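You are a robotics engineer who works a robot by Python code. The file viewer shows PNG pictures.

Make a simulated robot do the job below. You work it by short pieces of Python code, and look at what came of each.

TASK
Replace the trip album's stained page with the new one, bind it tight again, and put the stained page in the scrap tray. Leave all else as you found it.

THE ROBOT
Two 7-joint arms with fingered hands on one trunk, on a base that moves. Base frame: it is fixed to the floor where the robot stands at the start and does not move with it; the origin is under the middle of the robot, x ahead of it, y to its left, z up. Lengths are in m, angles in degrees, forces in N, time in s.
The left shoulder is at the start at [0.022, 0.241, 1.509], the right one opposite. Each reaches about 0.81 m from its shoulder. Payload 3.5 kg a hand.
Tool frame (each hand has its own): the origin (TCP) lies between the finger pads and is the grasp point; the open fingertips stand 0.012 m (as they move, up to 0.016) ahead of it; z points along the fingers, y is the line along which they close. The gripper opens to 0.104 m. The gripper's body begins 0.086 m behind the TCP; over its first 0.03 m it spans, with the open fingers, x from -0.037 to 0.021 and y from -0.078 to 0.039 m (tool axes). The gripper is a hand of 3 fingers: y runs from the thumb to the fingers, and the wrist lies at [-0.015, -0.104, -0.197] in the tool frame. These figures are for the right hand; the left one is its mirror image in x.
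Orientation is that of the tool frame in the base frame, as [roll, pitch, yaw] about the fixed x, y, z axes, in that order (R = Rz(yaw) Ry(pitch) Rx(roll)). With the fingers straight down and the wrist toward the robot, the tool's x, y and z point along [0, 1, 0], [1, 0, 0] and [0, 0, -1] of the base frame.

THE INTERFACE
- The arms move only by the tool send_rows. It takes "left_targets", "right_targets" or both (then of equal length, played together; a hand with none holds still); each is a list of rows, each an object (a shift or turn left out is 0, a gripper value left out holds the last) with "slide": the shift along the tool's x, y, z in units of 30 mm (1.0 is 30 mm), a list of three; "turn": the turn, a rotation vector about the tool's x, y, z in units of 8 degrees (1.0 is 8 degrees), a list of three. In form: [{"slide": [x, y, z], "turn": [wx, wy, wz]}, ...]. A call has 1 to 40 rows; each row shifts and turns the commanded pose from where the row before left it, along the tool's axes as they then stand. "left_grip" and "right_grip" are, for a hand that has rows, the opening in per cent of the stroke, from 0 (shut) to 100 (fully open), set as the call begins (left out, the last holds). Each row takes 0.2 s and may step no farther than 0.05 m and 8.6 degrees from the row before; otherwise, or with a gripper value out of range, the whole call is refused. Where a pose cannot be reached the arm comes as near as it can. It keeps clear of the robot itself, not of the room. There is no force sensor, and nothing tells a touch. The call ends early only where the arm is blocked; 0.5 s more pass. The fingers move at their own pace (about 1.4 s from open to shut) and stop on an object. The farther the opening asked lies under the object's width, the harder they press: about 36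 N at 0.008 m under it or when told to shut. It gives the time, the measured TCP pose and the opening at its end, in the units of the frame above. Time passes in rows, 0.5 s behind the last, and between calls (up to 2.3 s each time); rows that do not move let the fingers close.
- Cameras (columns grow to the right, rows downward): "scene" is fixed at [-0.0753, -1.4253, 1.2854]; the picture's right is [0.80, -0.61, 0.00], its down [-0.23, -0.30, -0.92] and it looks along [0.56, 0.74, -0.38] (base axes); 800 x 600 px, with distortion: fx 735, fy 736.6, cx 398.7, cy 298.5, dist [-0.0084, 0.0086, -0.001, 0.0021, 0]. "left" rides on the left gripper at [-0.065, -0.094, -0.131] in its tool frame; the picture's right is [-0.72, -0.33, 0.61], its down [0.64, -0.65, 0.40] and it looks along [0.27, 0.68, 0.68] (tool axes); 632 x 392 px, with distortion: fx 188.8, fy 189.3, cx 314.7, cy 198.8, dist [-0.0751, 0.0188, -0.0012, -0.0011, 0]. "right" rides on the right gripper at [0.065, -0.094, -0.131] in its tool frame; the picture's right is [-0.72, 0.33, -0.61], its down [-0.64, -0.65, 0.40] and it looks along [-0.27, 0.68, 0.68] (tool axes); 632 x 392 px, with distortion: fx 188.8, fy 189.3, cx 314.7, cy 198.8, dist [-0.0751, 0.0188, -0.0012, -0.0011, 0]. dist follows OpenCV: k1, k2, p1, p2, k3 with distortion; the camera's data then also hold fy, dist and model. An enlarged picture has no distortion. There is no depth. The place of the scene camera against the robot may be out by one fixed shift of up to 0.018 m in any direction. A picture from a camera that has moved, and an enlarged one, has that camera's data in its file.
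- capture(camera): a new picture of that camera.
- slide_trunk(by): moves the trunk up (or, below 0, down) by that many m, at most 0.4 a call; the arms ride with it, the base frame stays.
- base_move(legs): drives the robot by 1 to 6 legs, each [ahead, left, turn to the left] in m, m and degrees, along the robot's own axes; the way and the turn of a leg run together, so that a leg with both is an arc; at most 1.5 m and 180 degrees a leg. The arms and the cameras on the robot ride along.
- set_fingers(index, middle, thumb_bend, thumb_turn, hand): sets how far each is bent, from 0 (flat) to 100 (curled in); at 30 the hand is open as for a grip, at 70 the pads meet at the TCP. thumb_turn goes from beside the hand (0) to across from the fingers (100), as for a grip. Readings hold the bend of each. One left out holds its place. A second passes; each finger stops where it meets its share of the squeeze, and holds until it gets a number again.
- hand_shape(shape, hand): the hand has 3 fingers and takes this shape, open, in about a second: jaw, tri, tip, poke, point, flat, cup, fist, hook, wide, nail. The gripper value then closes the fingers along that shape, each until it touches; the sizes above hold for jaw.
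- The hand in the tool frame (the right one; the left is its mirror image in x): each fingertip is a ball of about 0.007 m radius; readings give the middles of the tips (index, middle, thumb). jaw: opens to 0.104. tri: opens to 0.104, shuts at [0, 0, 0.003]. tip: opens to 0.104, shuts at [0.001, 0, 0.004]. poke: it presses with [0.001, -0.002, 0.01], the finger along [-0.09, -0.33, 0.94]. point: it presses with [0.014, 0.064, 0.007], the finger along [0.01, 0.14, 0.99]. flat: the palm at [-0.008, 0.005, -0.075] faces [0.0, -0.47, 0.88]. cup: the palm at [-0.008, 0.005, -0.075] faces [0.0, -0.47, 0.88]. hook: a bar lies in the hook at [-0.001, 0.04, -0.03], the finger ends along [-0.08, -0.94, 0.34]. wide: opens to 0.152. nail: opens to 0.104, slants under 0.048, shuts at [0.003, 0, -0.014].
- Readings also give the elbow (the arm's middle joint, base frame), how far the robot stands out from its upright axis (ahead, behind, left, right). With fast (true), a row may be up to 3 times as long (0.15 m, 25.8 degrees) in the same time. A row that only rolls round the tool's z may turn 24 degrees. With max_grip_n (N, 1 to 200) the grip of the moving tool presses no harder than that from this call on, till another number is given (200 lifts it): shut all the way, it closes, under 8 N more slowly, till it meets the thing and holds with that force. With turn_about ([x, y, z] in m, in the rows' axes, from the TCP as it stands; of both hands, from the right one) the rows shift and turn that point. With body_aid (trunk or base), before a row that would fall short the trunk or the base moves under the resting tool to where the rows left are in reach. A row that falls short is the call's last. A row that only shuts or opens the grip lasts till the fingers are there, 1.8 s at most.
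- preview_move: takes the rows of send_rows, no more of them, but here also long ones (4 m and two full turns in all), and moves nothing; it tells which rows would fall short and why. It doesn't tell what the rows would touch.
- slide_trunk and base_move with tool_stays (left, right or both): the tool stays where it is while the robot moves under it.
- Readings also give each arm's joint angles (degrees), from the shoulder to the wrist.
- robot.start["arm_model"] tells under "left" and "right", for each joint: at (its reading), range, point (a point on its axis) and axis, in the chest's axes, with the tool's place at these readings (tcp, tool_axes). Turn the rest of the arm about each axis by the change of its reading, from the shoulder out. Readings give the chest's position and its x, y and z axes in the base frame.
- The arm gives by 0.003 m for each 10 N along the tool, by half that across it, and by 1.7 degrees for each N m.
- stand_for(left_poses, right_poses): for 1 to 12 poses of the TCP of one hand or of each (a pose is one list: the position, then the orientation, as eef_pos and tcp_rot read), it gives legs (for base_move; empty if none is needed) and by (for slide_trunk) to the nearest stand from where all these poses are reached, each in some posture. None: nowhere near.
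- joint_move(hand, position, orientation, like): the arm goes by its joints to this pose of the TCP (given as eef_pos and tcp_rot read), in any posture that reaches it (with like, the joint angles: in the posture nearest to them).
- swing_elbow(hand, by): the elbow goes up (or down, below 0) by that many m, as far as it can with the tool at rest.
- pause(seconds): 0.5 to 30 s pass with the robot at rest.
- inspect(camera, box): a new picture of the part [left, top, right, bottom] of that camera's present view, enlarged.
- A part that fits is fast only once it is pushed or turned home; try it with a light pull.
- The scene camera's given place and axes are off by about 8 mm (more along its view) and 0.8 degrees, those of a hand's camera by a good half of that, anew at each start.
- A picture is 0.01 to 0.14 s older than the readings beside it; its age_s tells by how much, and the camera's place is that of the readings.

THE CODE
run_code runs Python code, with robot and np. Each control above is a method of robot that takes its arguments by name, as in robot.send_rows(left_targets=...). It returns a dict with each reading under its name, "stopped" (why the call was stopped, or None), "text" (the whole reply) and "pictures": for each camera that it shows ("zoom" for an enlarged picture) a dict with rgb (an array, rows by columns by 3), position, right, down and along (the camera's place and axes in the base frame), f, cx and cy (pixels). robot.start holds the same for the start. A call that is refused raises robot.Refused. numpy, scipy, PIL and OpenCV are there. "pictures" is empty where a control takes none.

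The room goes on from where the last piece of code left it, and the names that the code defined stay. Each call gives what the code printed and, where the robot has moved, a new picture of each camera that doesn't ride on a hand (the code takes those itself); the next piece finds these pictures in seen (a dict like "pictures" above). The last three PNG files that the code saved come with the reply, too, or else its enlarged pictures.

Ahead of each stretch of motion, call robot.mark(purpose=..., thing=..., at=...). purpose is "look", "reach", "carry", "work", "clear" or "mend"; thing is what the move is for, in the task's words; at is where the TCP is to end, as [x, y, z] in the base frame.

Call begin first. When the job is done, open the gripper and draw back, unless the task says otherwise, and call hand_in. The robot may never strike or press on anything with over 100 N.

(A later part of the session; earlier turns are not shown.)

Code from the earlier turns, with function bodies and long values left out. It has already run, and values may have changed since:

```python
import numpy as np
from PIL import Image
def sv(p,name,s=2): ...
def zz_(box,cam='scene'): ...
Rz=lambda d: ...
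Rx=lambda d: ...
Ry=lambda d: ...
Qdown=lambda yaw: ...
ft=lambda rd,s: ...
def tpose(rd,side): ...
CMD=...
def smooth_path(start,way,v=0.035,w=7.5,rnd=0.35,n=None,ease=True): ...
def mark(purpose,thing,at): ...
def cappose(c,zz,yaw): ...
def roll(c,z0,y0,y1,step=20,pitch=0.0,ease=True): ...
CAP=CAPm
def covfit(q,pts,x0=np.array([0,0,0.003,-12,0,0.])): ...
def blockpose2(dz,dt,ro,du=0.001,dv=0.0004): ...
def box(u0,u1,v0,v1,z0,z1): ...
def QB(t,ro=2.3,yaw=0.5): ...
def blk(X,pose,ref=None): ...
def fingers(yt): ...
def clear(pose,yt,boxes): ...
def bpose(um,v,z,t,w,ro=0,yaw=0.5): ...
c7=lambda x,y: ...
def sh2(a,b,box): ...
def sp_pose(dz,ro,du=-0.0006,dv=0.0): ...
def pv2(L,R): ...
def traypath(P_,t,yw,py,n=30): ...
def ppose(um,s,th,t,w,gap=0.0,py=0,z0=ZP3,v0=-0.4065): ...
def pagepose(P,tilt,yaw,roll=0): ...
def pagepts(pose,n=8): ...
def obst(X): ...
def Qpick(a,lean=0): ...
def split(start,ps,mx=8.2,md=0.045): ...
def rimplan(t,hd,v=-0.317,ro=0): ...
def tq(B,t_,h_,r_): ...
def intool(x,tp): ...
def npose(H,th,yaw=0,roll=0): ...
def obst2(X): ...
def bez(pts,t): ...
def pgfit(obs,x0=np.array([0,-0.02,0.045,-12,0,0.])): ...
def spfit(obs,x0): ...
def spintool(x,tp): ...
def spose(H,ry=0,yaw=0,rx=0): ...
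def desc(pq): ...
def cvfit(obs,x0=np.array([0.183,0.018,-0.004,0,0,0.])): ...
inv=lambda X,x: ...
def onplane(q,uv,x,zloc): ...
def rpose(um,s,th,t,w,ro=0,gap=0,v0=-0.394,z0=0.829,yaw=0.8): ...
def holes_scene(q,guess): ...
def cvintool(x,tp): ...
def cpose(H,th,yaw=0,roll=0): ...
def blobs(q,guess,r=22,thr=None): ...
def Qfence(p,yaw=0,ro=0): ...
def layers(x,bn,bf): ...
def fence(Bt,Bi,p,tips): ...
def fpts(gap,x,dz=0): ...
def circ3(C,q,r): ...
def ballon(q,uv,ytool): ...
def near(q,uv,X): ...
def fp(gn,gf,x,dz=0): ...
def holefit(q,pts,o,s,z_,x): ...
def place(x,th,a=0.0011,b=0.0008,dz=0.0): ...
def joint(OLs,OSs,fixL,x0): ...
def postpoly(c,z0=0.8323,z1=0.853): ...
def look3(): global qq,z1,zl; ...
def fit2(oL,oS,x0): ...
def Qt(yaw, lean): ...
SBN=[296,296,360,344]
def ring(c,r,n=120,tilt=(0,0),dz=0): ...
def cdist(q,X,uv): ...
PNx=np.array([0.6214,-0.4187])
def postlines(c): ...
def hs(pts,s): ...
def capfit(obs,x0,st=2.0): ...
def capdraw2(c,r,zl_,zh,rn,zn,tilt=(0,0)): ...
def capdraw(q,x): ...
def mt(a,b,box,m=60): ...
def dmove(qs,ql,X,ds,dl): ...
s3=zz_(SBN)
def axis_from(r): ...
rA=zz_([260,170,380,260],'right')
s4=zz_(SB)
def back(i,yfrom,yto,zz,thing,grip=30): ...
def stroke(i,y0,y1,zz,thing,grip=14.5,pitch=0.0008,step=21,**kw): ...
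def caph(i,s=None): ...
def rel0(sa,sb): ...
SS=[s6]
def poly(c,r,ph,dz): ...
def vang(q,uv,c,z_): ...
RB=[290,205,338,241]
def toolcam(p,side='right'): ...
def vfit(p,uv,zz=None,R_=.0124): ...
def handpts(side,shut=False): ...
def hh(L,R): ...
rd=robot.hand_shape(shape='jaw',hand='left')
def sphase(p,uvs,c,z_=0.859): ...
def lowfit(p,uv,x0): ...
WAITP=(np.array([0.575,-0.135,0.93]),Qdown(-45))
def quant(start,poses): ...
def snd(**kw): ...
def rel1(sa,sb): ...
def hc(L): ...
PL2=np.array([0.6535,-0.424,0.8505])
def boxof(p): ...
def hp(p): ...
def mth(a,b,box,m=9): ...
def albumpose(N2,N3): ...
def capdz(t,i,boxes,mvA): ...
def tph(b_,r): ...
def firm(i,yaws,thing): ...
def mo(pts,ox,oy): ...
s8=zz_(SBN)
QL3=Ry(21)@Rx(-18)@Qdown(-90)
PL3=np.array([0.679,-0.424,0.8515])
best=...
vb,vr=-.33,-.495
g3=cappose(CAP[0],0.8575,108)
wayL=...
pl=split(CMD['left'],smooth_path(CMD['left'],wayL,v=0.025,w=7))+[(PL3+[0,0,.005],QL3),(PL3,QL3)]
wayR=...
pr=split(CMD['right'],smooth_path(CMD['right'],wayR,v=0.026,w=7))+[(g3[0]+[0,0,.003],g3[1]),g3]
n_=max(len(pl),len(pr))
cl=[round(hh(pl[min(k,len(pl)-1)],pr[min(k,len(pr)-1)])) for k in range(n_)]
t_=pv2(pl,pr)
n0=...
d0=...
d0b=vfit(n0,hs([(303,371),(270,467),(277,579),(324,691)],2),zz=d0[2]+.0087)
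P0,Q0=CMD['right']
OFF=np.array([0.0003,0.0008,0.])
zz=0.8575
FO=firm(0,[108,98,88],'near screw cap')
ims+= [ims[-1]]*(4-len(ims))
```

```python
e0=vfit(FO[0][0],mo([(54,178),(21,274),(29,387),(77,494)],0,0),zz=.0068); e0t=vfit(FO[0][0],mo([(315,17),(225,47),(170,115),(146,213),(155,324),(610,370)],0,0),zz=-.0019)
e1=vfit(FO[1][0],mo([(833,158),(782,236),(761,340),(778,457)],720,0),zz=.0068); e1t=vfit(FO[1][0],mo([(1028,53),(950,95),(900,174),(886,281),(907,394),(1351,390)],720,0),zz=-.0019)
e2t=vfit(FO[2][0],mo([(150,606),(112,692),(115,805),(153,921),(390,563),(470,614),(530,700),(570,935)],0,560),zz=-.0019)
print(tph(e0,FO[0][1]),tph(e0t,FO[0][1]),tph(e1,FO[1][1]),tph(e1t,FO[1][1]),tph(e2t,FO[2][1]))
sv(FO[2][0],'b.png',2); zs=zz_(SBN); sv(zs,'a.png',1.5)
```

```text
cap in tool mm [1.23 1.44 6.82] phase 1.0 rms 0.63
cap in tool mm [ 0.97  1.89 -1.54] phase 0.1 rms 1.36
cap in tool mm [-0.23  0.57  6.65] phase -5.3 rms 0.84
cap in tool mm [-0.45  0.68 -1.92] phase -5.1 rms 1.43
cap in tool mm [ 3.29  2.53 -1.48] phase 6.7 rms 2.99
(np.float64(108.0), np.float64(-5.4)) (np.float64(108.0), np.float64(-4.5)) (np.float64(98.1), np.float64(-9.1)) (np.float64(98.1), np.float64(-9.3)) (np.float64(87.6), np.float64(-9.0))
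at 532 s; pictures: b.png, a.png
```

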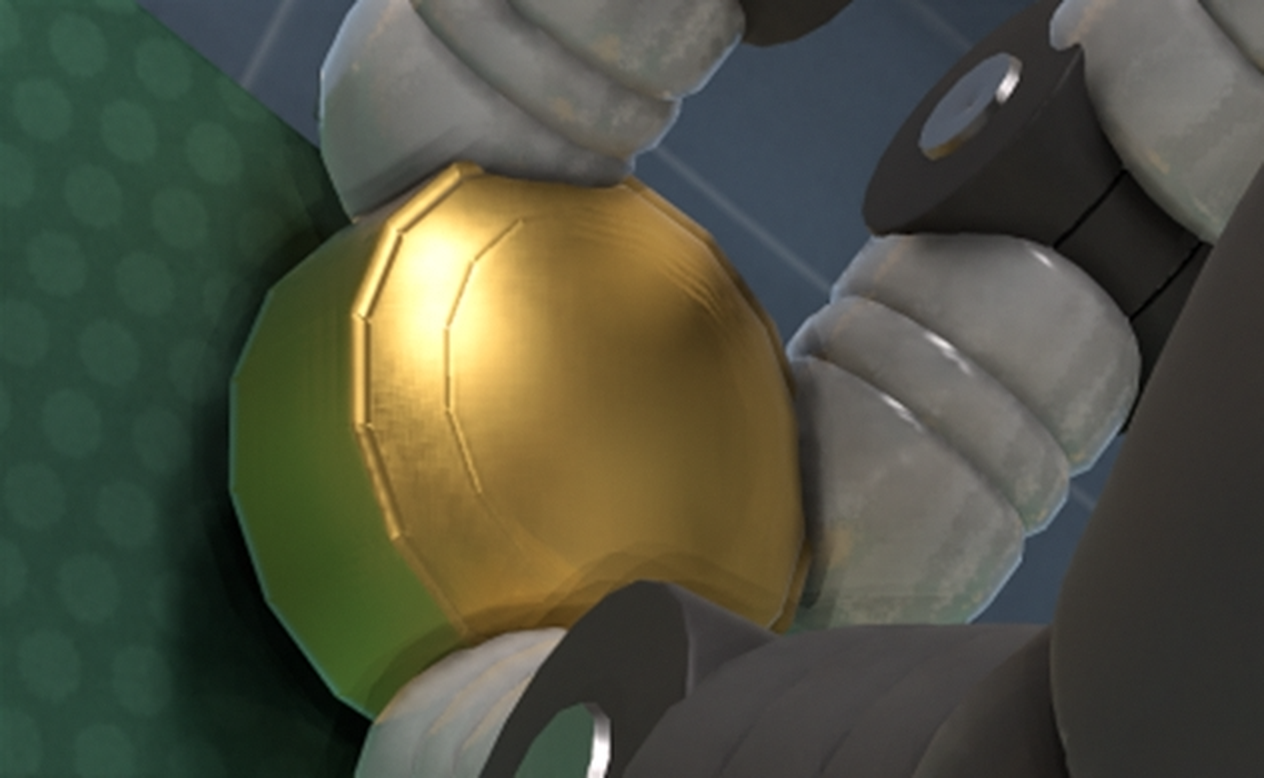

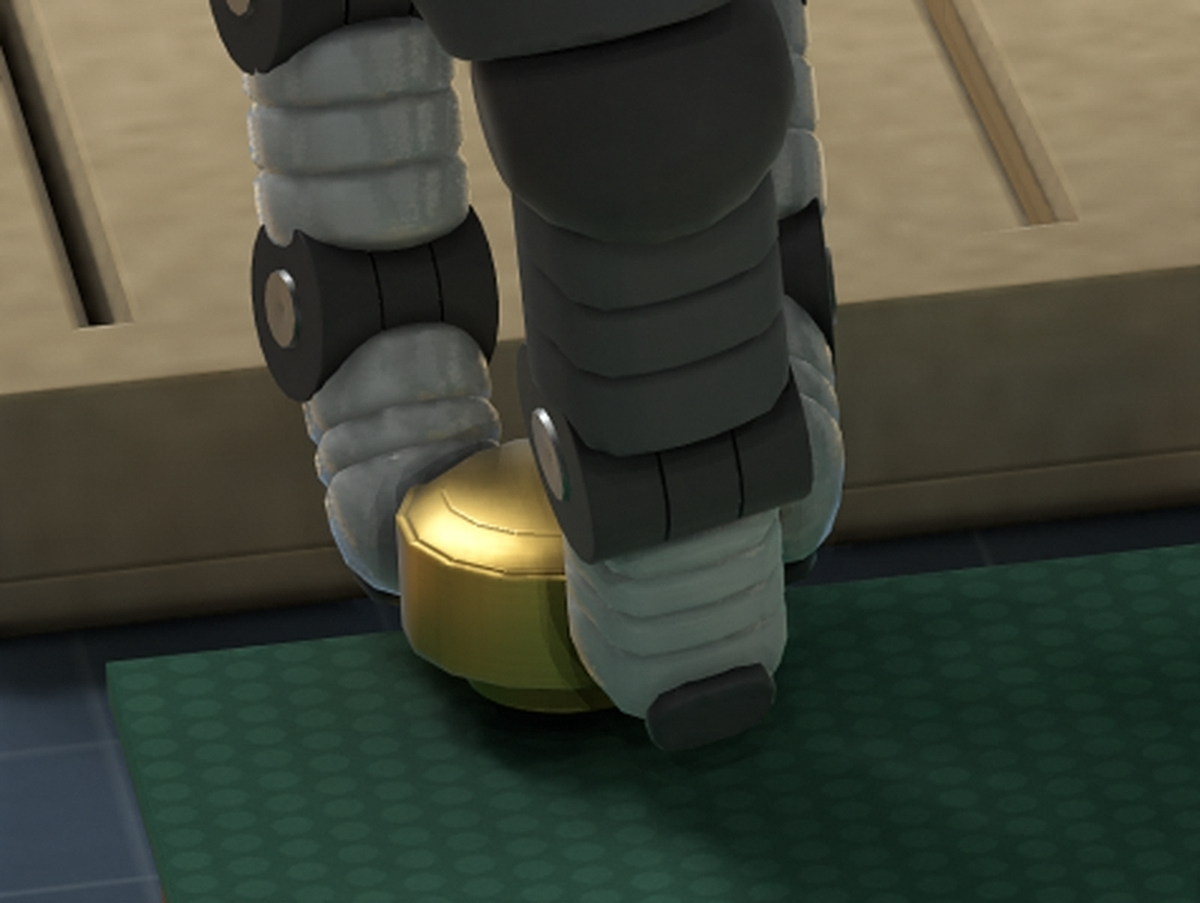

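```python
OFF=np.array([-0.0006,0.0008,0.]); CAP[0]=CAP[0]+Qdown(108)[:2,:2]@np.array([d0[0]-.0003,d0[1]-.0008]); print(CAP[0])
ps=roll(CAP[0],zz,88,110,step=12)
mark('reach','near screw cap',ps[-1][0]); snd(R=[CMD['right']]*2+ps,rg=27)
n1=zz_(RB,'right'); sv(n1,'b.png',2)
```

```text
[ 0.6215 -0.4169]
right t 534.8 at [ 0.6216 -0.4162  0.8576] err mm [0.4 1.6 0.1] deg [ 0.1 -0.3 -0.1] w 0.0286 q [48.7, 54.1, -93.4, 115.4, 68.5, -34.7, -34.8]
at 535 s; pictures: scene, b.png
```

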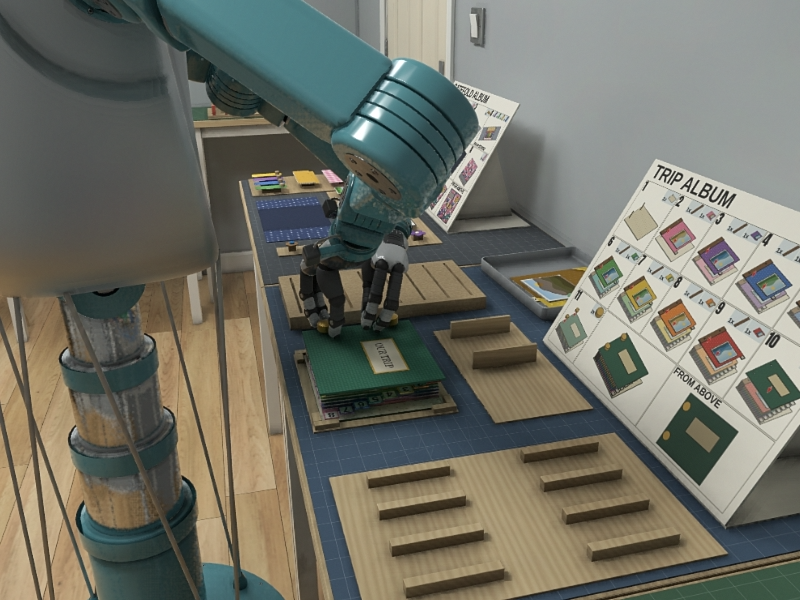

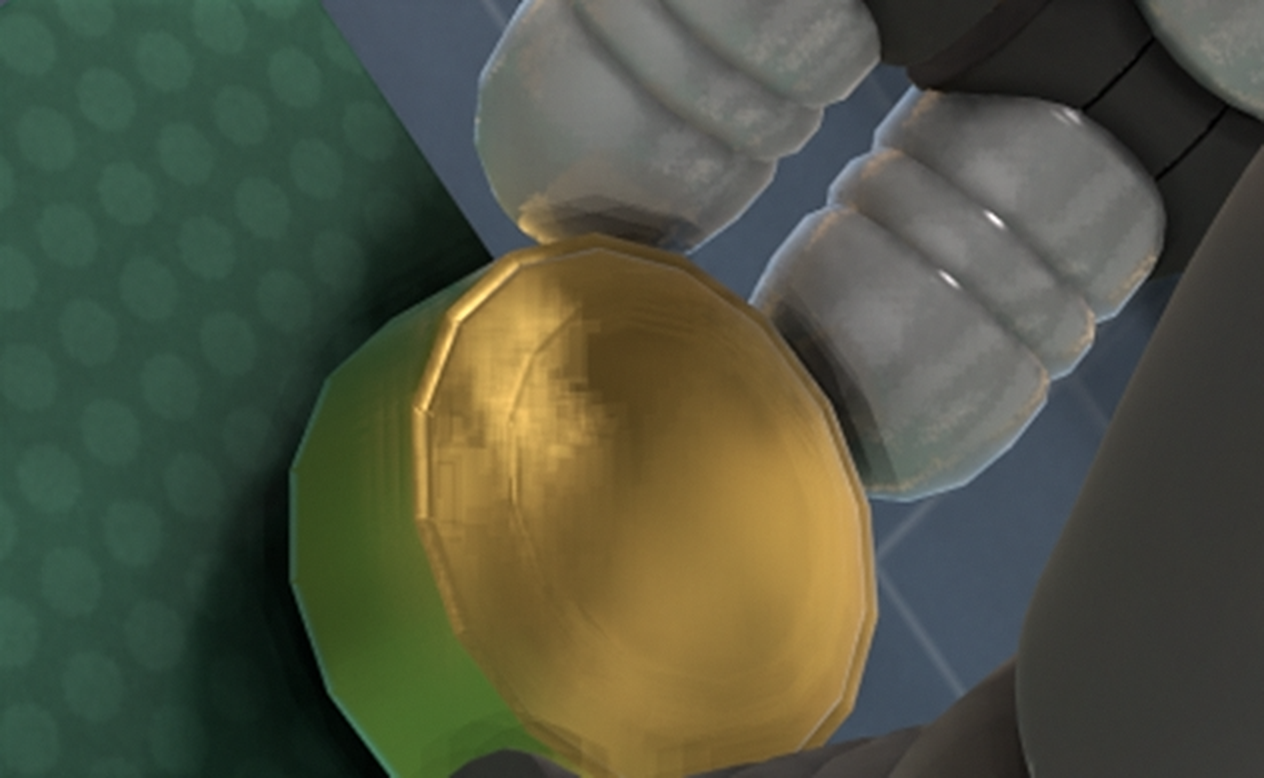

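```python
d1=vfit(n1,hs([(597,234),(511,252),(449,314),(413,407),(415,520),(685,257),(766,319),(829,404),(868,507),(877,615),(851,710)],2)); d1b=vfit(n1,hs([(328,378),(291,470),(290,581),(328,691)],2),zz=d1[2]+.0087); print(tph(d1,rd),tph(d1b,rd))
FO=firm(0,[110,100],'near screw cap')
ps=[]
for y_,o_ in ((96.5,-.0002),(93,.0002)):
    OFF=np.array([o_,0.0008,0.]); ps.append(cappose(CAP[0],zz,y_))
snd(R=ps); print(ft(rd,'right').ravel()); FO.append((zz_(RB,'right'),dict(rd)))
ims=[q_ for q_,_ in FO]; ims+= [ims[-1]]*(4-len(ims))
Image.fromarray(np.concatenate([np.concatenate([q_['rgb'][90:370,120:480] for q_ in ims[k:k+2]],1) for k in (0,2)],0)).resize((1440,1120),Image.LANCZOS).save('a.png')
```

```text
cap in tool mm [-0.82  1.1  -1.62] phase 5.5 rms 0.47
cap in tool mm [-0.66  0.88  7.08] phase 5.9 rms 0.27
(np.float64(109.9), np.float64(-8.1)) (np.float64(109.9), np.float64(-8.5))
right t 536.5 at [ 0.6211 -0.4185  0.8564] err mm [-0.1 -0.7 -1.1] deg [ 0.1 -0.2  0.2] w 0.0153 q [48.7, 54.1, -93.4, 115.3, 68.8, -34.7, -35.1]
right t 537.5 at [ 0.6167 -0.4161  0.858 ] err mm [-4.6  1.7  0.5] deg [-0.1  0.5  0. ] w 0.0157 q [43.0, 55.7, -89.5, 118.6, 55.0, -33.8, -17.3]
    [ 0.      0.0137  0.0034 -0.0119  0.0156  0.0033  0.0016 -0.0149  0.0025]
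pushed aside
right t 538.3 at [ 0.6152 -0.4188  0.8575] err mm [-6.6 -1.  -0. ] deg [-0.1  0.2  0.3] w 0.015 q [37.8, 56.3, -85.3, 120.7, 44.7, -35.0, -5.4]
[ 0.0005  0.0143  0.0029 -0.0125  0.0159  0.0042 -0.0011 -0.0148  0.0027]
at 538 s; pictures: scene, a.png
```

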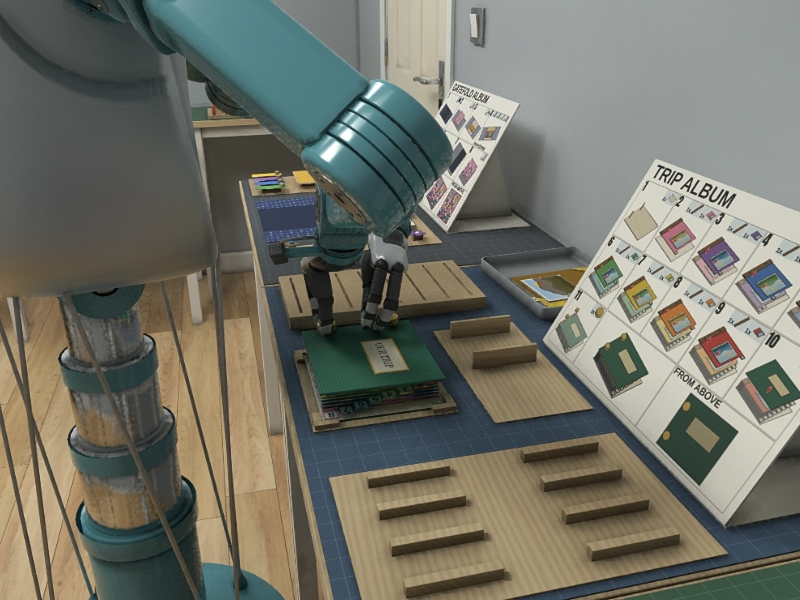

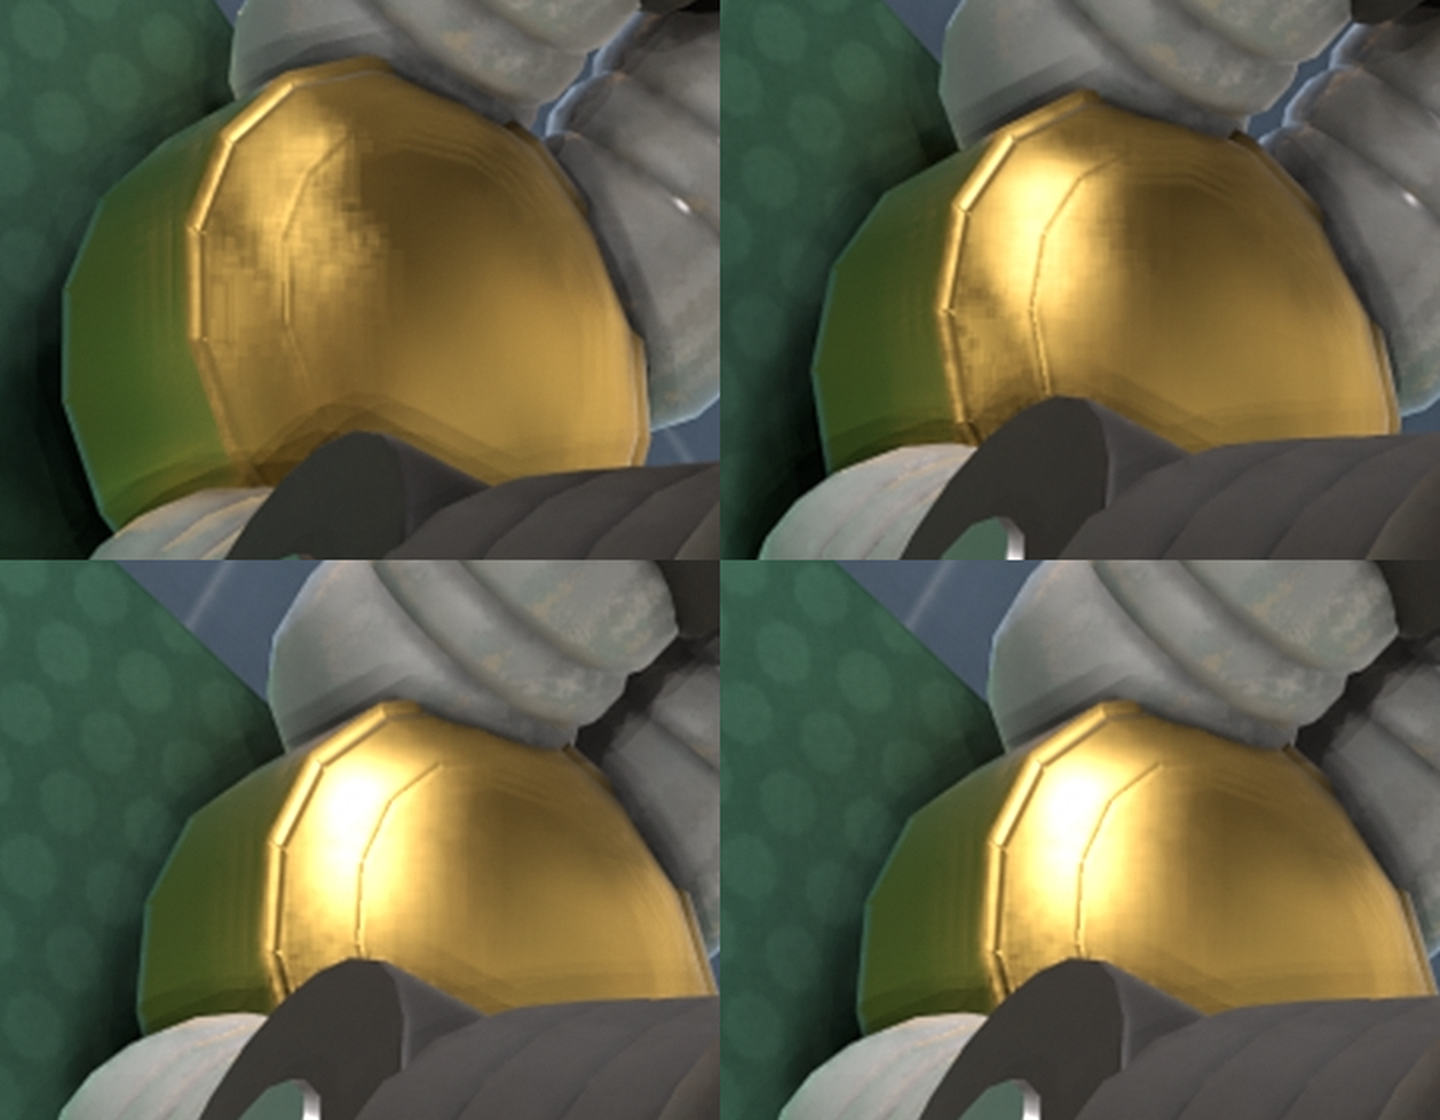

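```python
e0=vfit(FO[0][0],mo([(102,200),(63,290),(62,401),(100,513)],0,0),zz=.0065); e0t=vfit(FO[0][0],mo([(372,56),(287,74),(223,134),(187,228),(190,340),(640,340),(650,440)],0,0),zz=-.0022)
e1=vfit(FO[1][0],mo([(884,192),(832,270),(812,374)],720,0),zz=.0065); e1t=vfit(FO[1][0],mo([(1085,89),(1005,130),(955,206),(939,314),(953,425),(1381,332)],720,0),zz=-.0022)
e2=vfit(FO[2][0],mo([(187,820),(144,906),(138,1015)],0,560),zz=.0065); e2t=vfit(FO[2][0],mo([(383,702),(312,761),(270,843),(264,955),(690,897)],0,560),zz=-.0022)
for a_,b_,k in ((e0,e0t,0),(e1,e1t,1),(e2,e2t,2)): print(tph(a_,FO[k][1]),tph(b_,FO[k][1]))
sv(FO[2][0],'b.png',2); zs=zz_(SBN); sv(zs,'a.png',1.5)
```

```text
cap in tool mm [-1.01  0.74  6.5 ] phase 6.5 rms 0.28
cap in tool mm [-1.21  1.   -2.12] phase 6.3 rms 0.93
cap in tool mm [-2.91  0.76  6.45] phase -5.2 rms 0.46
cap in tool mm [-3.09  0.36 -2.39] phase -2.9 rms 1.74
cap in tool mm [-5.64  0.25  6.5 ] phase 10.7 rms 0.20
cap in tool mm [-5.82  0.05 -2.39] phase -10.3 rms 1.21
(np.float64(110.2), np.float64(-8.8)) (np.float64(110.2), np.float64(-8.6))
(np.float64(100.0), np.float64(-7.3)) (np.float64(100.0), np.float64(-9.5))
(np.float64(93.2), np.float64(-7.5)) (np.float64(93.2), np.float64(-9.0))
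at 538 s; pictures: b.png, a.png
```

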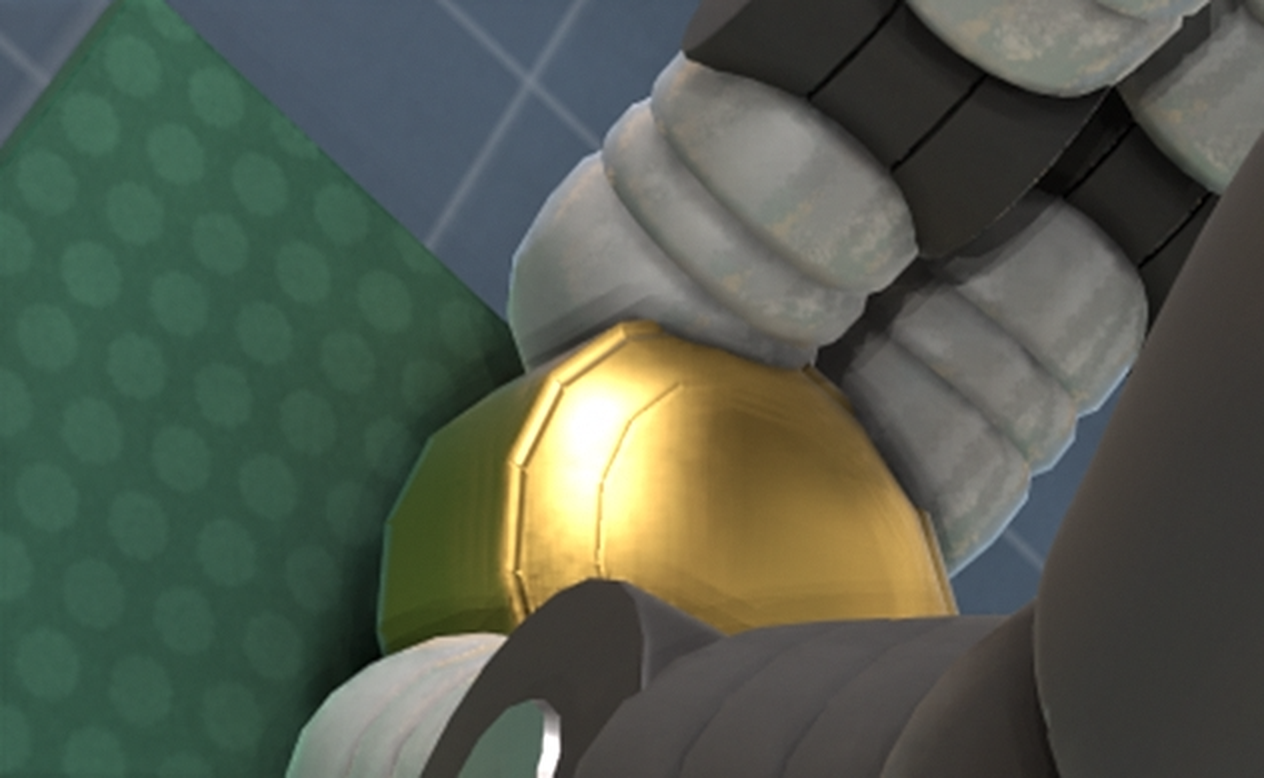

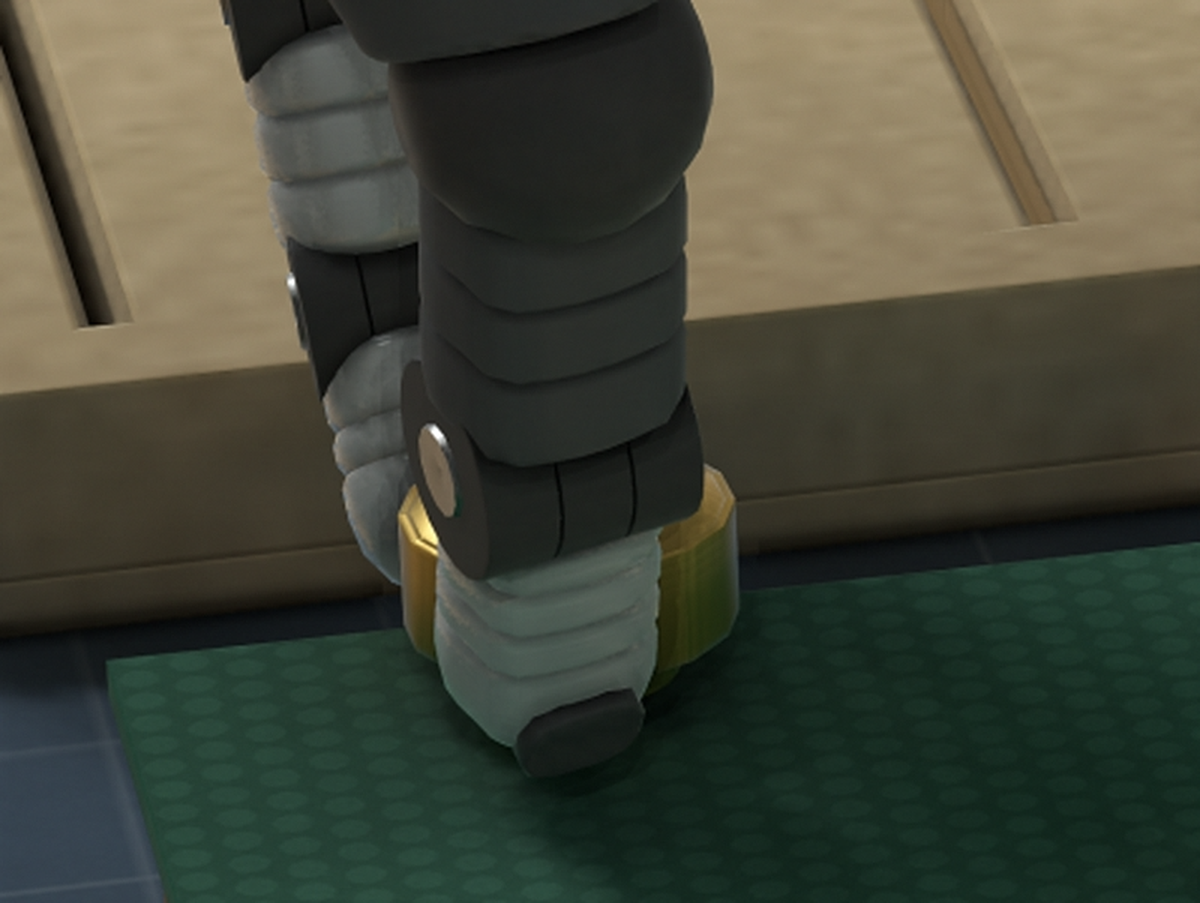

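```python
Image.fromarray(s3['rgb'][255:460,240:500]).resize((1300,1025),Image.LANCZOS).save('a.png')
Image.fromarray(rA['rgb'][195:305,210:360]).resize((1200,880),Image.BICUBIC).save('b.png')
Image.fromarray(np.concatenate([np.concatenate([q_['rgb'][80:200,175:305] for q_ in L_],1) for L_ in ([s4]+SS[:2],SS[2:5])],0)).resize((1560,960),Image.LANCZOS).save('c.png')
```

```text
at 538 s; pictures: a.png, b.png, c.png
```

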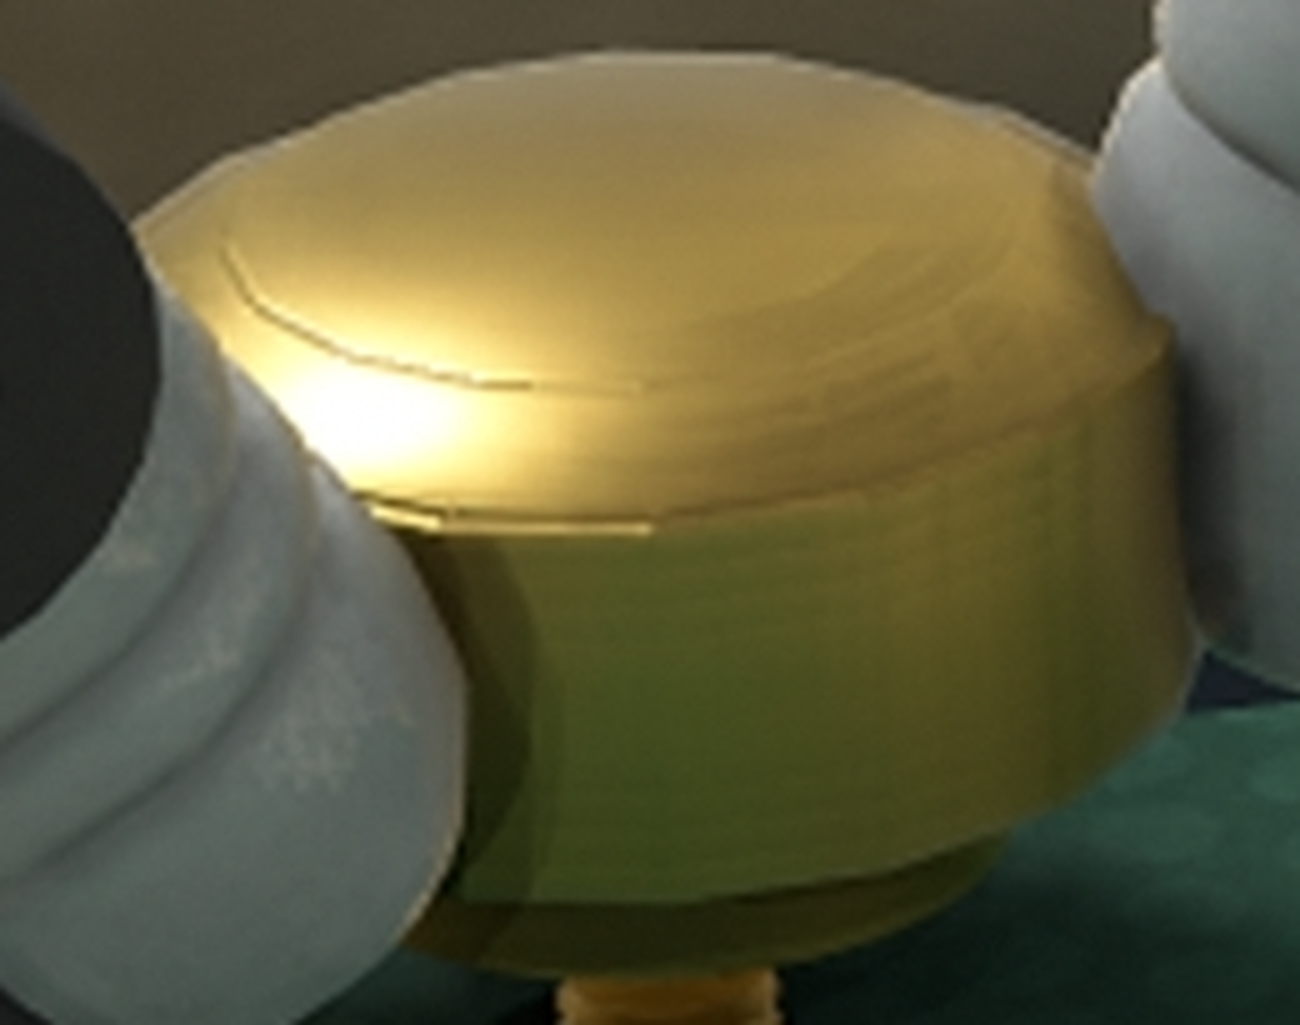

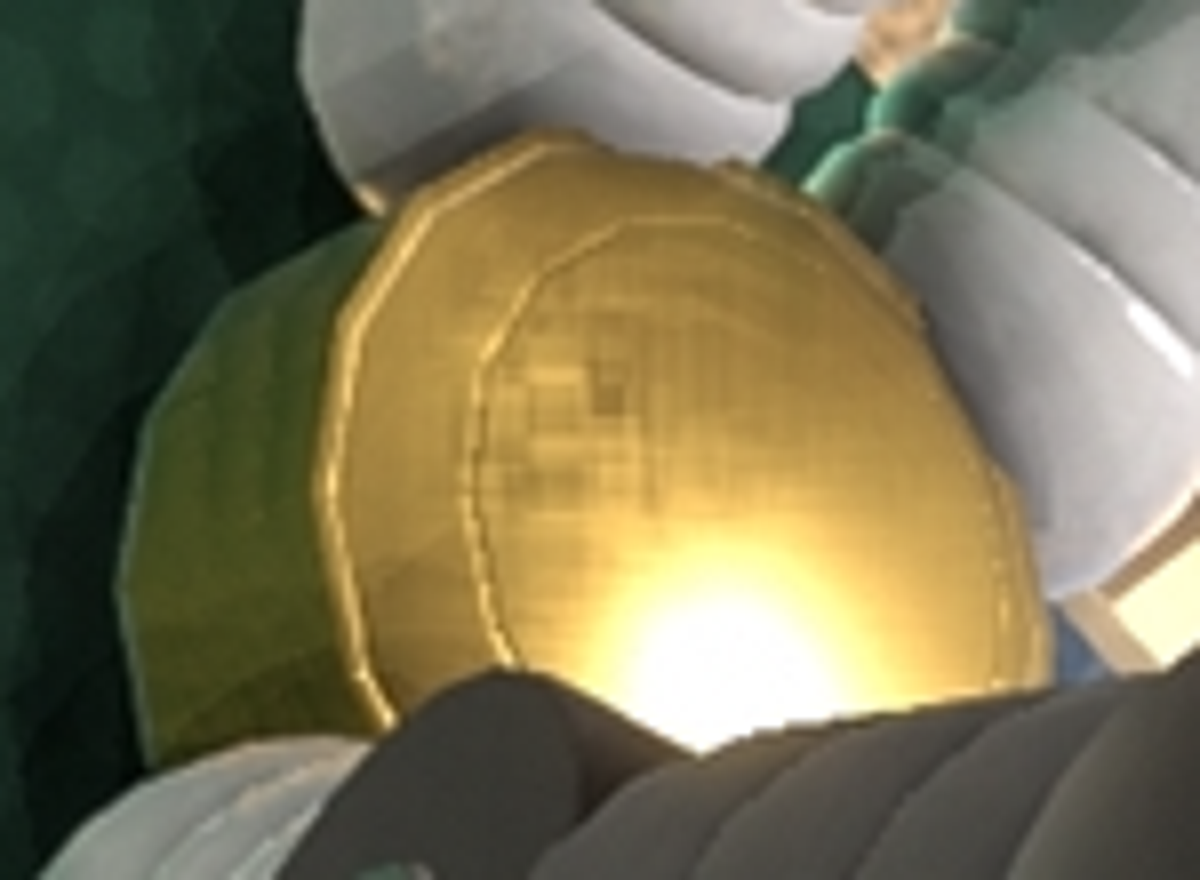

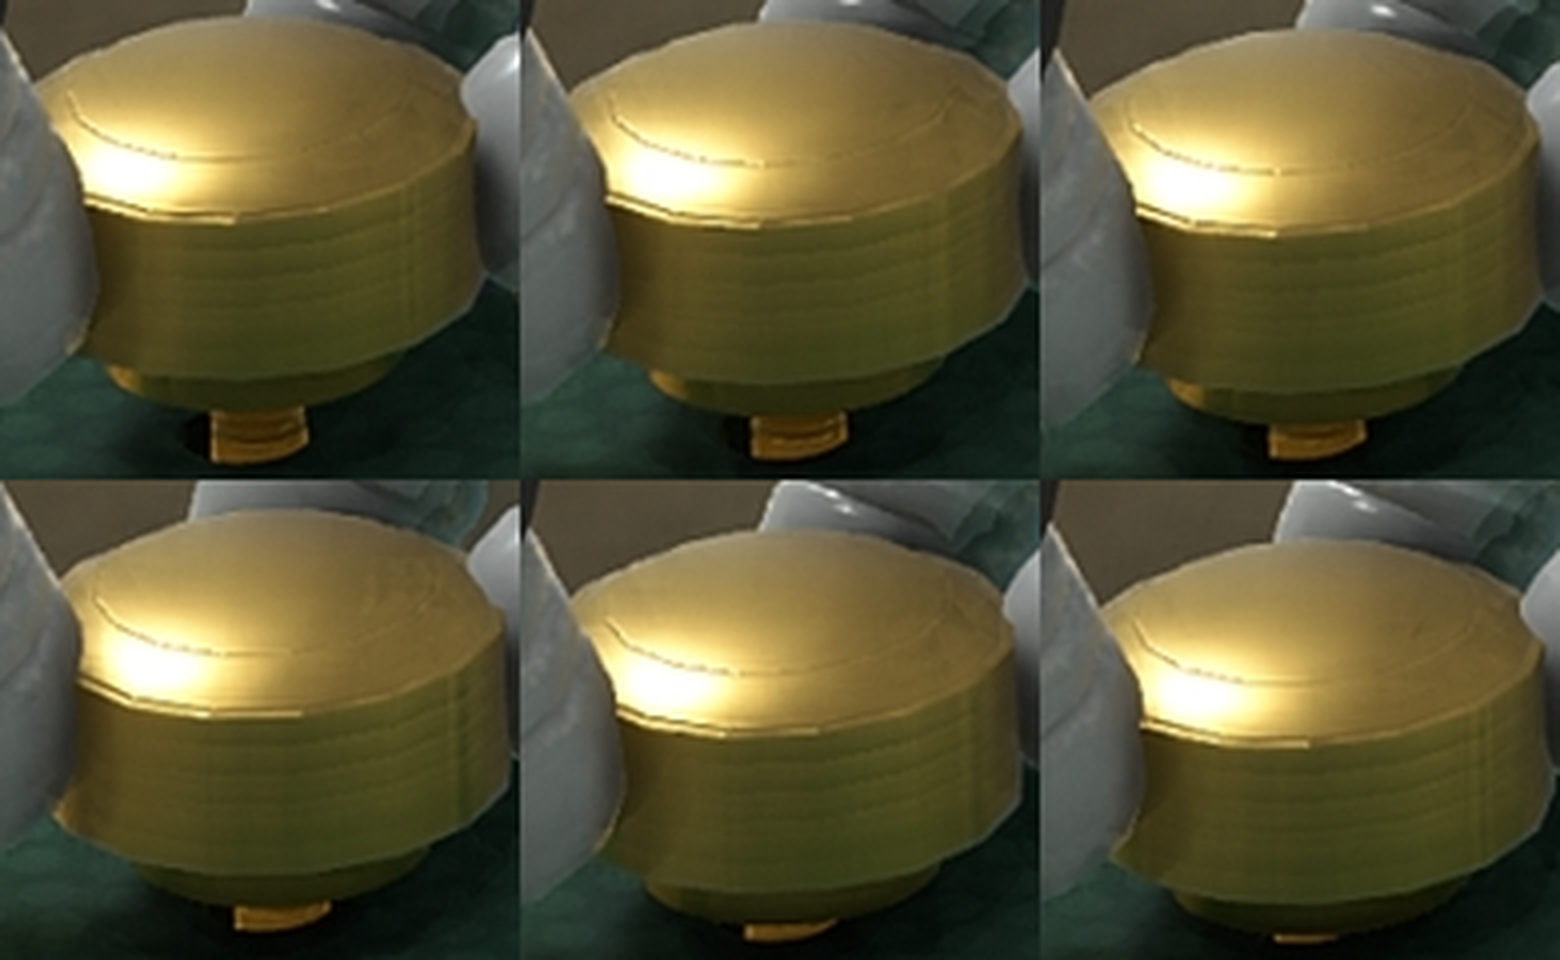

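```python
try:
    pts=[(437,532),(652,531),(868,492),(1165,345)]
    print(sphase(s3,hs(pts,5)+[240,255],PNx,z_=0.8619))
except Exception as e:
    print('err',e)
print(CMD)
```

```text
(np.float64(-5.0), array([ 0.6211, -0.4179]), array([-117.7,  -95.9,  -72.5,  -26.6]))
{'left': (array([ 0.6789, -0.4241,  0.8515]), array([[ 0.9337,  0.1112, -0.3403],
       [ 0.0006, -0.951 , -0.3092],
       [-0.358 ,  0.2885, -0.888 ]])), 'right': (array([ 0.6219, -0.4178,  0.8575]), array([[-0.9987, -0.0518,  0.0003],
       [-0.0518,  0.9987, -0.0001],
       [-0.0003, -0.0001, -1.    ]]))}
at 538 s; pictures: none, as the robot has not moved
```

```python
L0=CMD['left']; R0=CMD['right']
La=[(L0[0]+np.array([.003,.014,.036]),L0[1])]
Ra=[(R0[0]+np.array([-.002,-.004,.040]),R0[1])]
Lb=[((0.665,-0.25,0.94),Rx(-15)@Qdown(-72)),WAITP]
Rb=[((0.57,-0.57,0.97),Qdown(60))]
pLa=smooth_path(L0,La,v=0.014,n=4); pRa=smooth_path(R0,Ra,v=0.014,n=4)
pLb=smooth_path(pLa[-1],Lb,v=0.035); pRb=smooth_path(pRa[-1],Rb,n=len(pLb))
print(len(pLa),len(pLb))
print([round(hh(a,b),1) for a,b in zip(pLa+pLb,pRa+pRb)])
print(pv2(pLa+pLb,pRa+pRb))
print(WAITP)
```

```text
4 11
[np.float64(23.2), np.float64(24.4), np.float64(24.2), np.float64(24.7), np.float64(24.9), np.float64(25.9), np.float64(37.7), np.float64(76.4), np.float64(121.0), np.float64(163.5), np.float64(200.9), np.float64(237.8), np.float64(277.7), np.float64(312.4), np.float64(330.6)]
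right hand would fall short: row 10, 11, 12, 13, 14, 15 (row 10: joint 4 at its end (1 is at the shoulder); short by 0.007 m and 1.0 degrees; the last pose is in reach with the trunk moved by 0.05 m; with body_aid the robot looks for a place from which the rows are in reach)
(array([ 0.575, -0.135,  0.93 ]), array([[ 0.7071,  0.7071,  0.    ],
       [ 0.7071, -0.7071,  0.    ],
       [ 0.    ,  0.    , -1.    ]]))
at 538 s; pictures: scene
```

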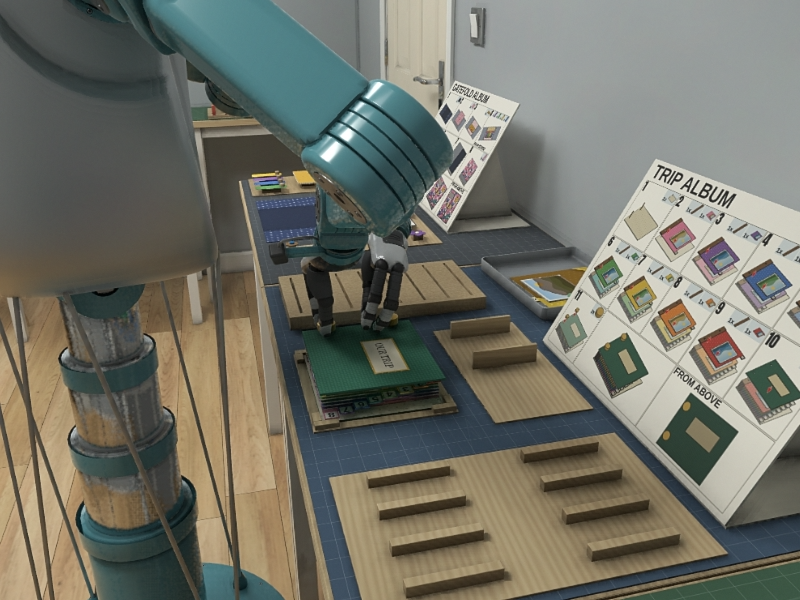

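```python
for end in [((0.62,-0.60,0.96),Qdown(70)),((0.64,-0.62,0.96),Qdown(60)),((0.60,-0.64,0.95),Qdown(60)),((0.62,-0.66,0.95),Qdown(70)),((0.60,-0.66,0.95),Qdown(45))]:
    p_=smooth_path(pRa[-1],[end],n=len(pLb))
    print(end[0],pv2(pLa+pLb,pRa+p_)[:150], min(hh(a,b) for a,b in zip(pLb,p_)).round(1))
```

```text
(0.62, -0.6, 0.96) every row is in reach 21.1
(0.64, -0.62, 0.96) every row is in reach 17.8
(0.6, -0.64, 0.95) every row is in reach 23.5
(0.62, -0.66, 0.95) every row is in reach 22.4
(0.6, -0.66, 0.95) every row is in reach 22.1
at 538 s; pictures: scene
```

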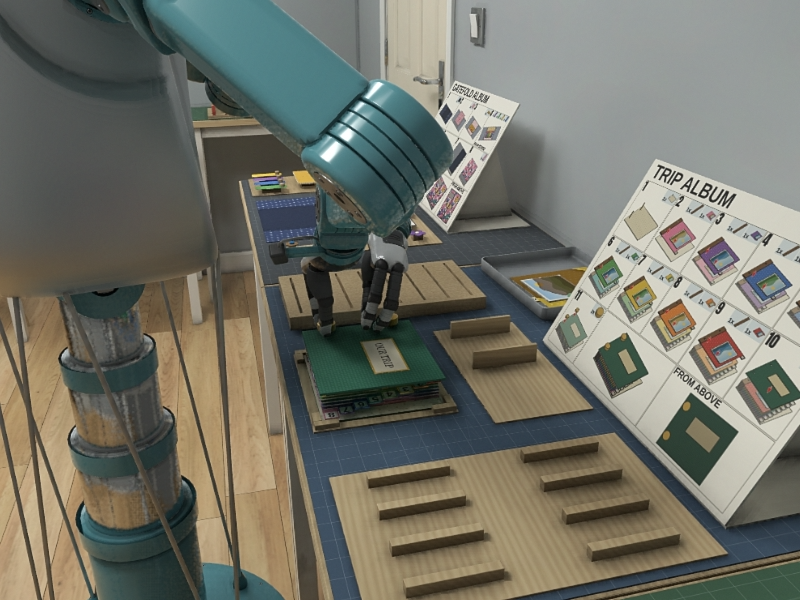

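```python
mark('clear','album',(0.60,-0.64,0.95))
snd(R=[R0]*3,rg=33)
print(ft(rd,'right'))
```

```text
right t 540.6 at [ 0.6208 -0.417   0.8576] err mm [-1.1  0.8  0.1] deg [-0.2 -0.2 -0.1] w 0.0365 q [37.8, 56.4, -84.9, 120.6, 44.3, -35.2, -5.1]
[[ 0.0057  0.0239  0.0038]
 [-0.0111  0.025   0.003 ]
 [-0.0014 -0.0256  0.003 ]]
at 541 s; pictures: scene
```

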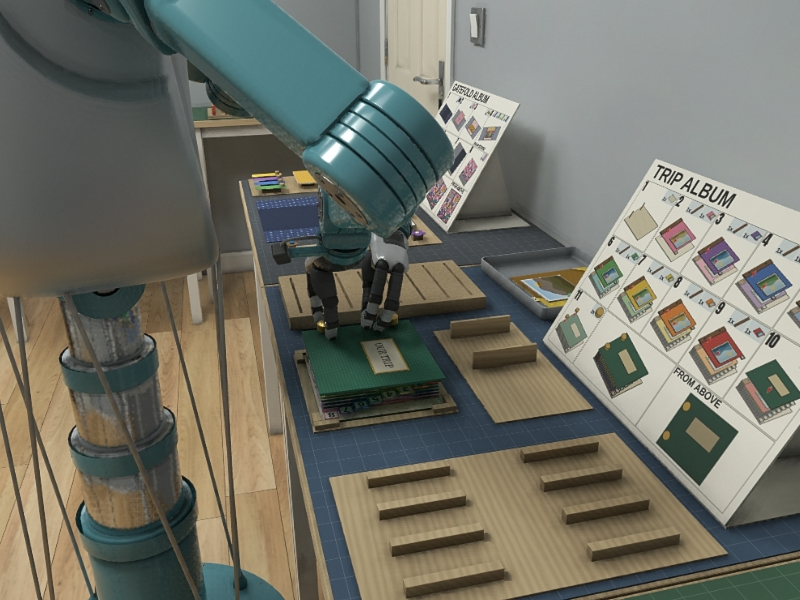

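```python
Rb=[((0.60,-0.64,0.95),Qdown(60))]
pLa=smooth_path(CMD['left'],La,v=0.014,n=4); pRa=smooth_path(CMD['right'],Ra,v=0.014,n=4)
allL=smooth_path(CMD['left'],La+Lb,v=0.03,rnd=0.3)
print(len(allL))
pLb=smooth_path(pLa[-1],Lb,v=0.035); pRb=smooth_path(pRa[-1],Rb,n=len(pLb))
PL=pLa+pLb; PR=pRa+pRb
k=8
print([round(hh(a,b),1) for a,b in zip(PL,PR)])
snd(L=PL[:k],R=PR[:k])
if not rd['stopped']:
    mark('clear','album',WAITP[0])
    snd(L=PL[k:],R=PR[k:],lg=100,rg=100)
```

```text
14
[np.float64(23.2), np.float64(24.4), np.float64(24.2), np.float64(24.7), np.float64(23.5), np.float64(23.5), np.float64(45.8), np.float64(96.5), np.float64(148.9), np.float64(196.4), np.float64(241.7), np.float64(287.6), np.float64(335.7), np.float64(378.2), np.float64(400.8)]
left t 542.8 at [ 0.6705 -0.3071  0.9219] err mm [-0.7  0.3  0.7] deg [-0.2 -0.2  0.2] w 0.0051 q [83.5, 16.8, -124.8, 86.4, -16.1, 23.4, 92.2]
right t 542.8 at [ 0.6134 -0.4985  0.9158] err mm [ 0.4 -1.8  0.4] deg [-0.1 -0.1 -0.1] w 0.0362 q [31.2, 78.2, -79.5, 137.0, 36.1, -30.3, 9.3]
left t 544.8 at [ 0.5773 -0.1342  0.9287] err mm [ 2.2  0.8 -1.3] deg [-0.1  0.2 -0.1] w 0.0969 q [101.2, 45.9, -146.7, 127.3, 8.4, -20.9, 70.3]
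right t 544.8 at [ 0.5994 -0.6412  0.9511] err mm [-0.5 -1.3  1.2] deg [-0.1 -0.2  0.1] w 0.1029 q [43.4, 110.4, -105.0, 139.7, -9.7, -6.5, 58.3]
at 545 s; pictures: scene
```

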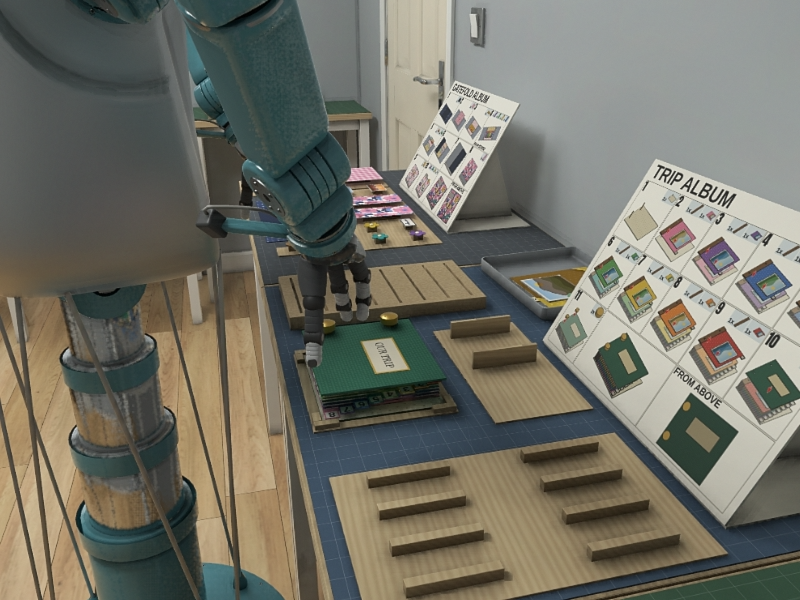

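```python
from PIL import Image
a=zz_([285,300,465,440],'scene'); sv(a,'fin_album.png',1)
b=zz_([470,230,610,335],'scene'); sv(b,'fin_tray.png',1)
c=zz_([280,10,440,140],'left'); sv(c,'fin_left.png',1)
```

```text
at 548 s; pictures: fin_album.png, fin_tray.png, fin_left.png
```

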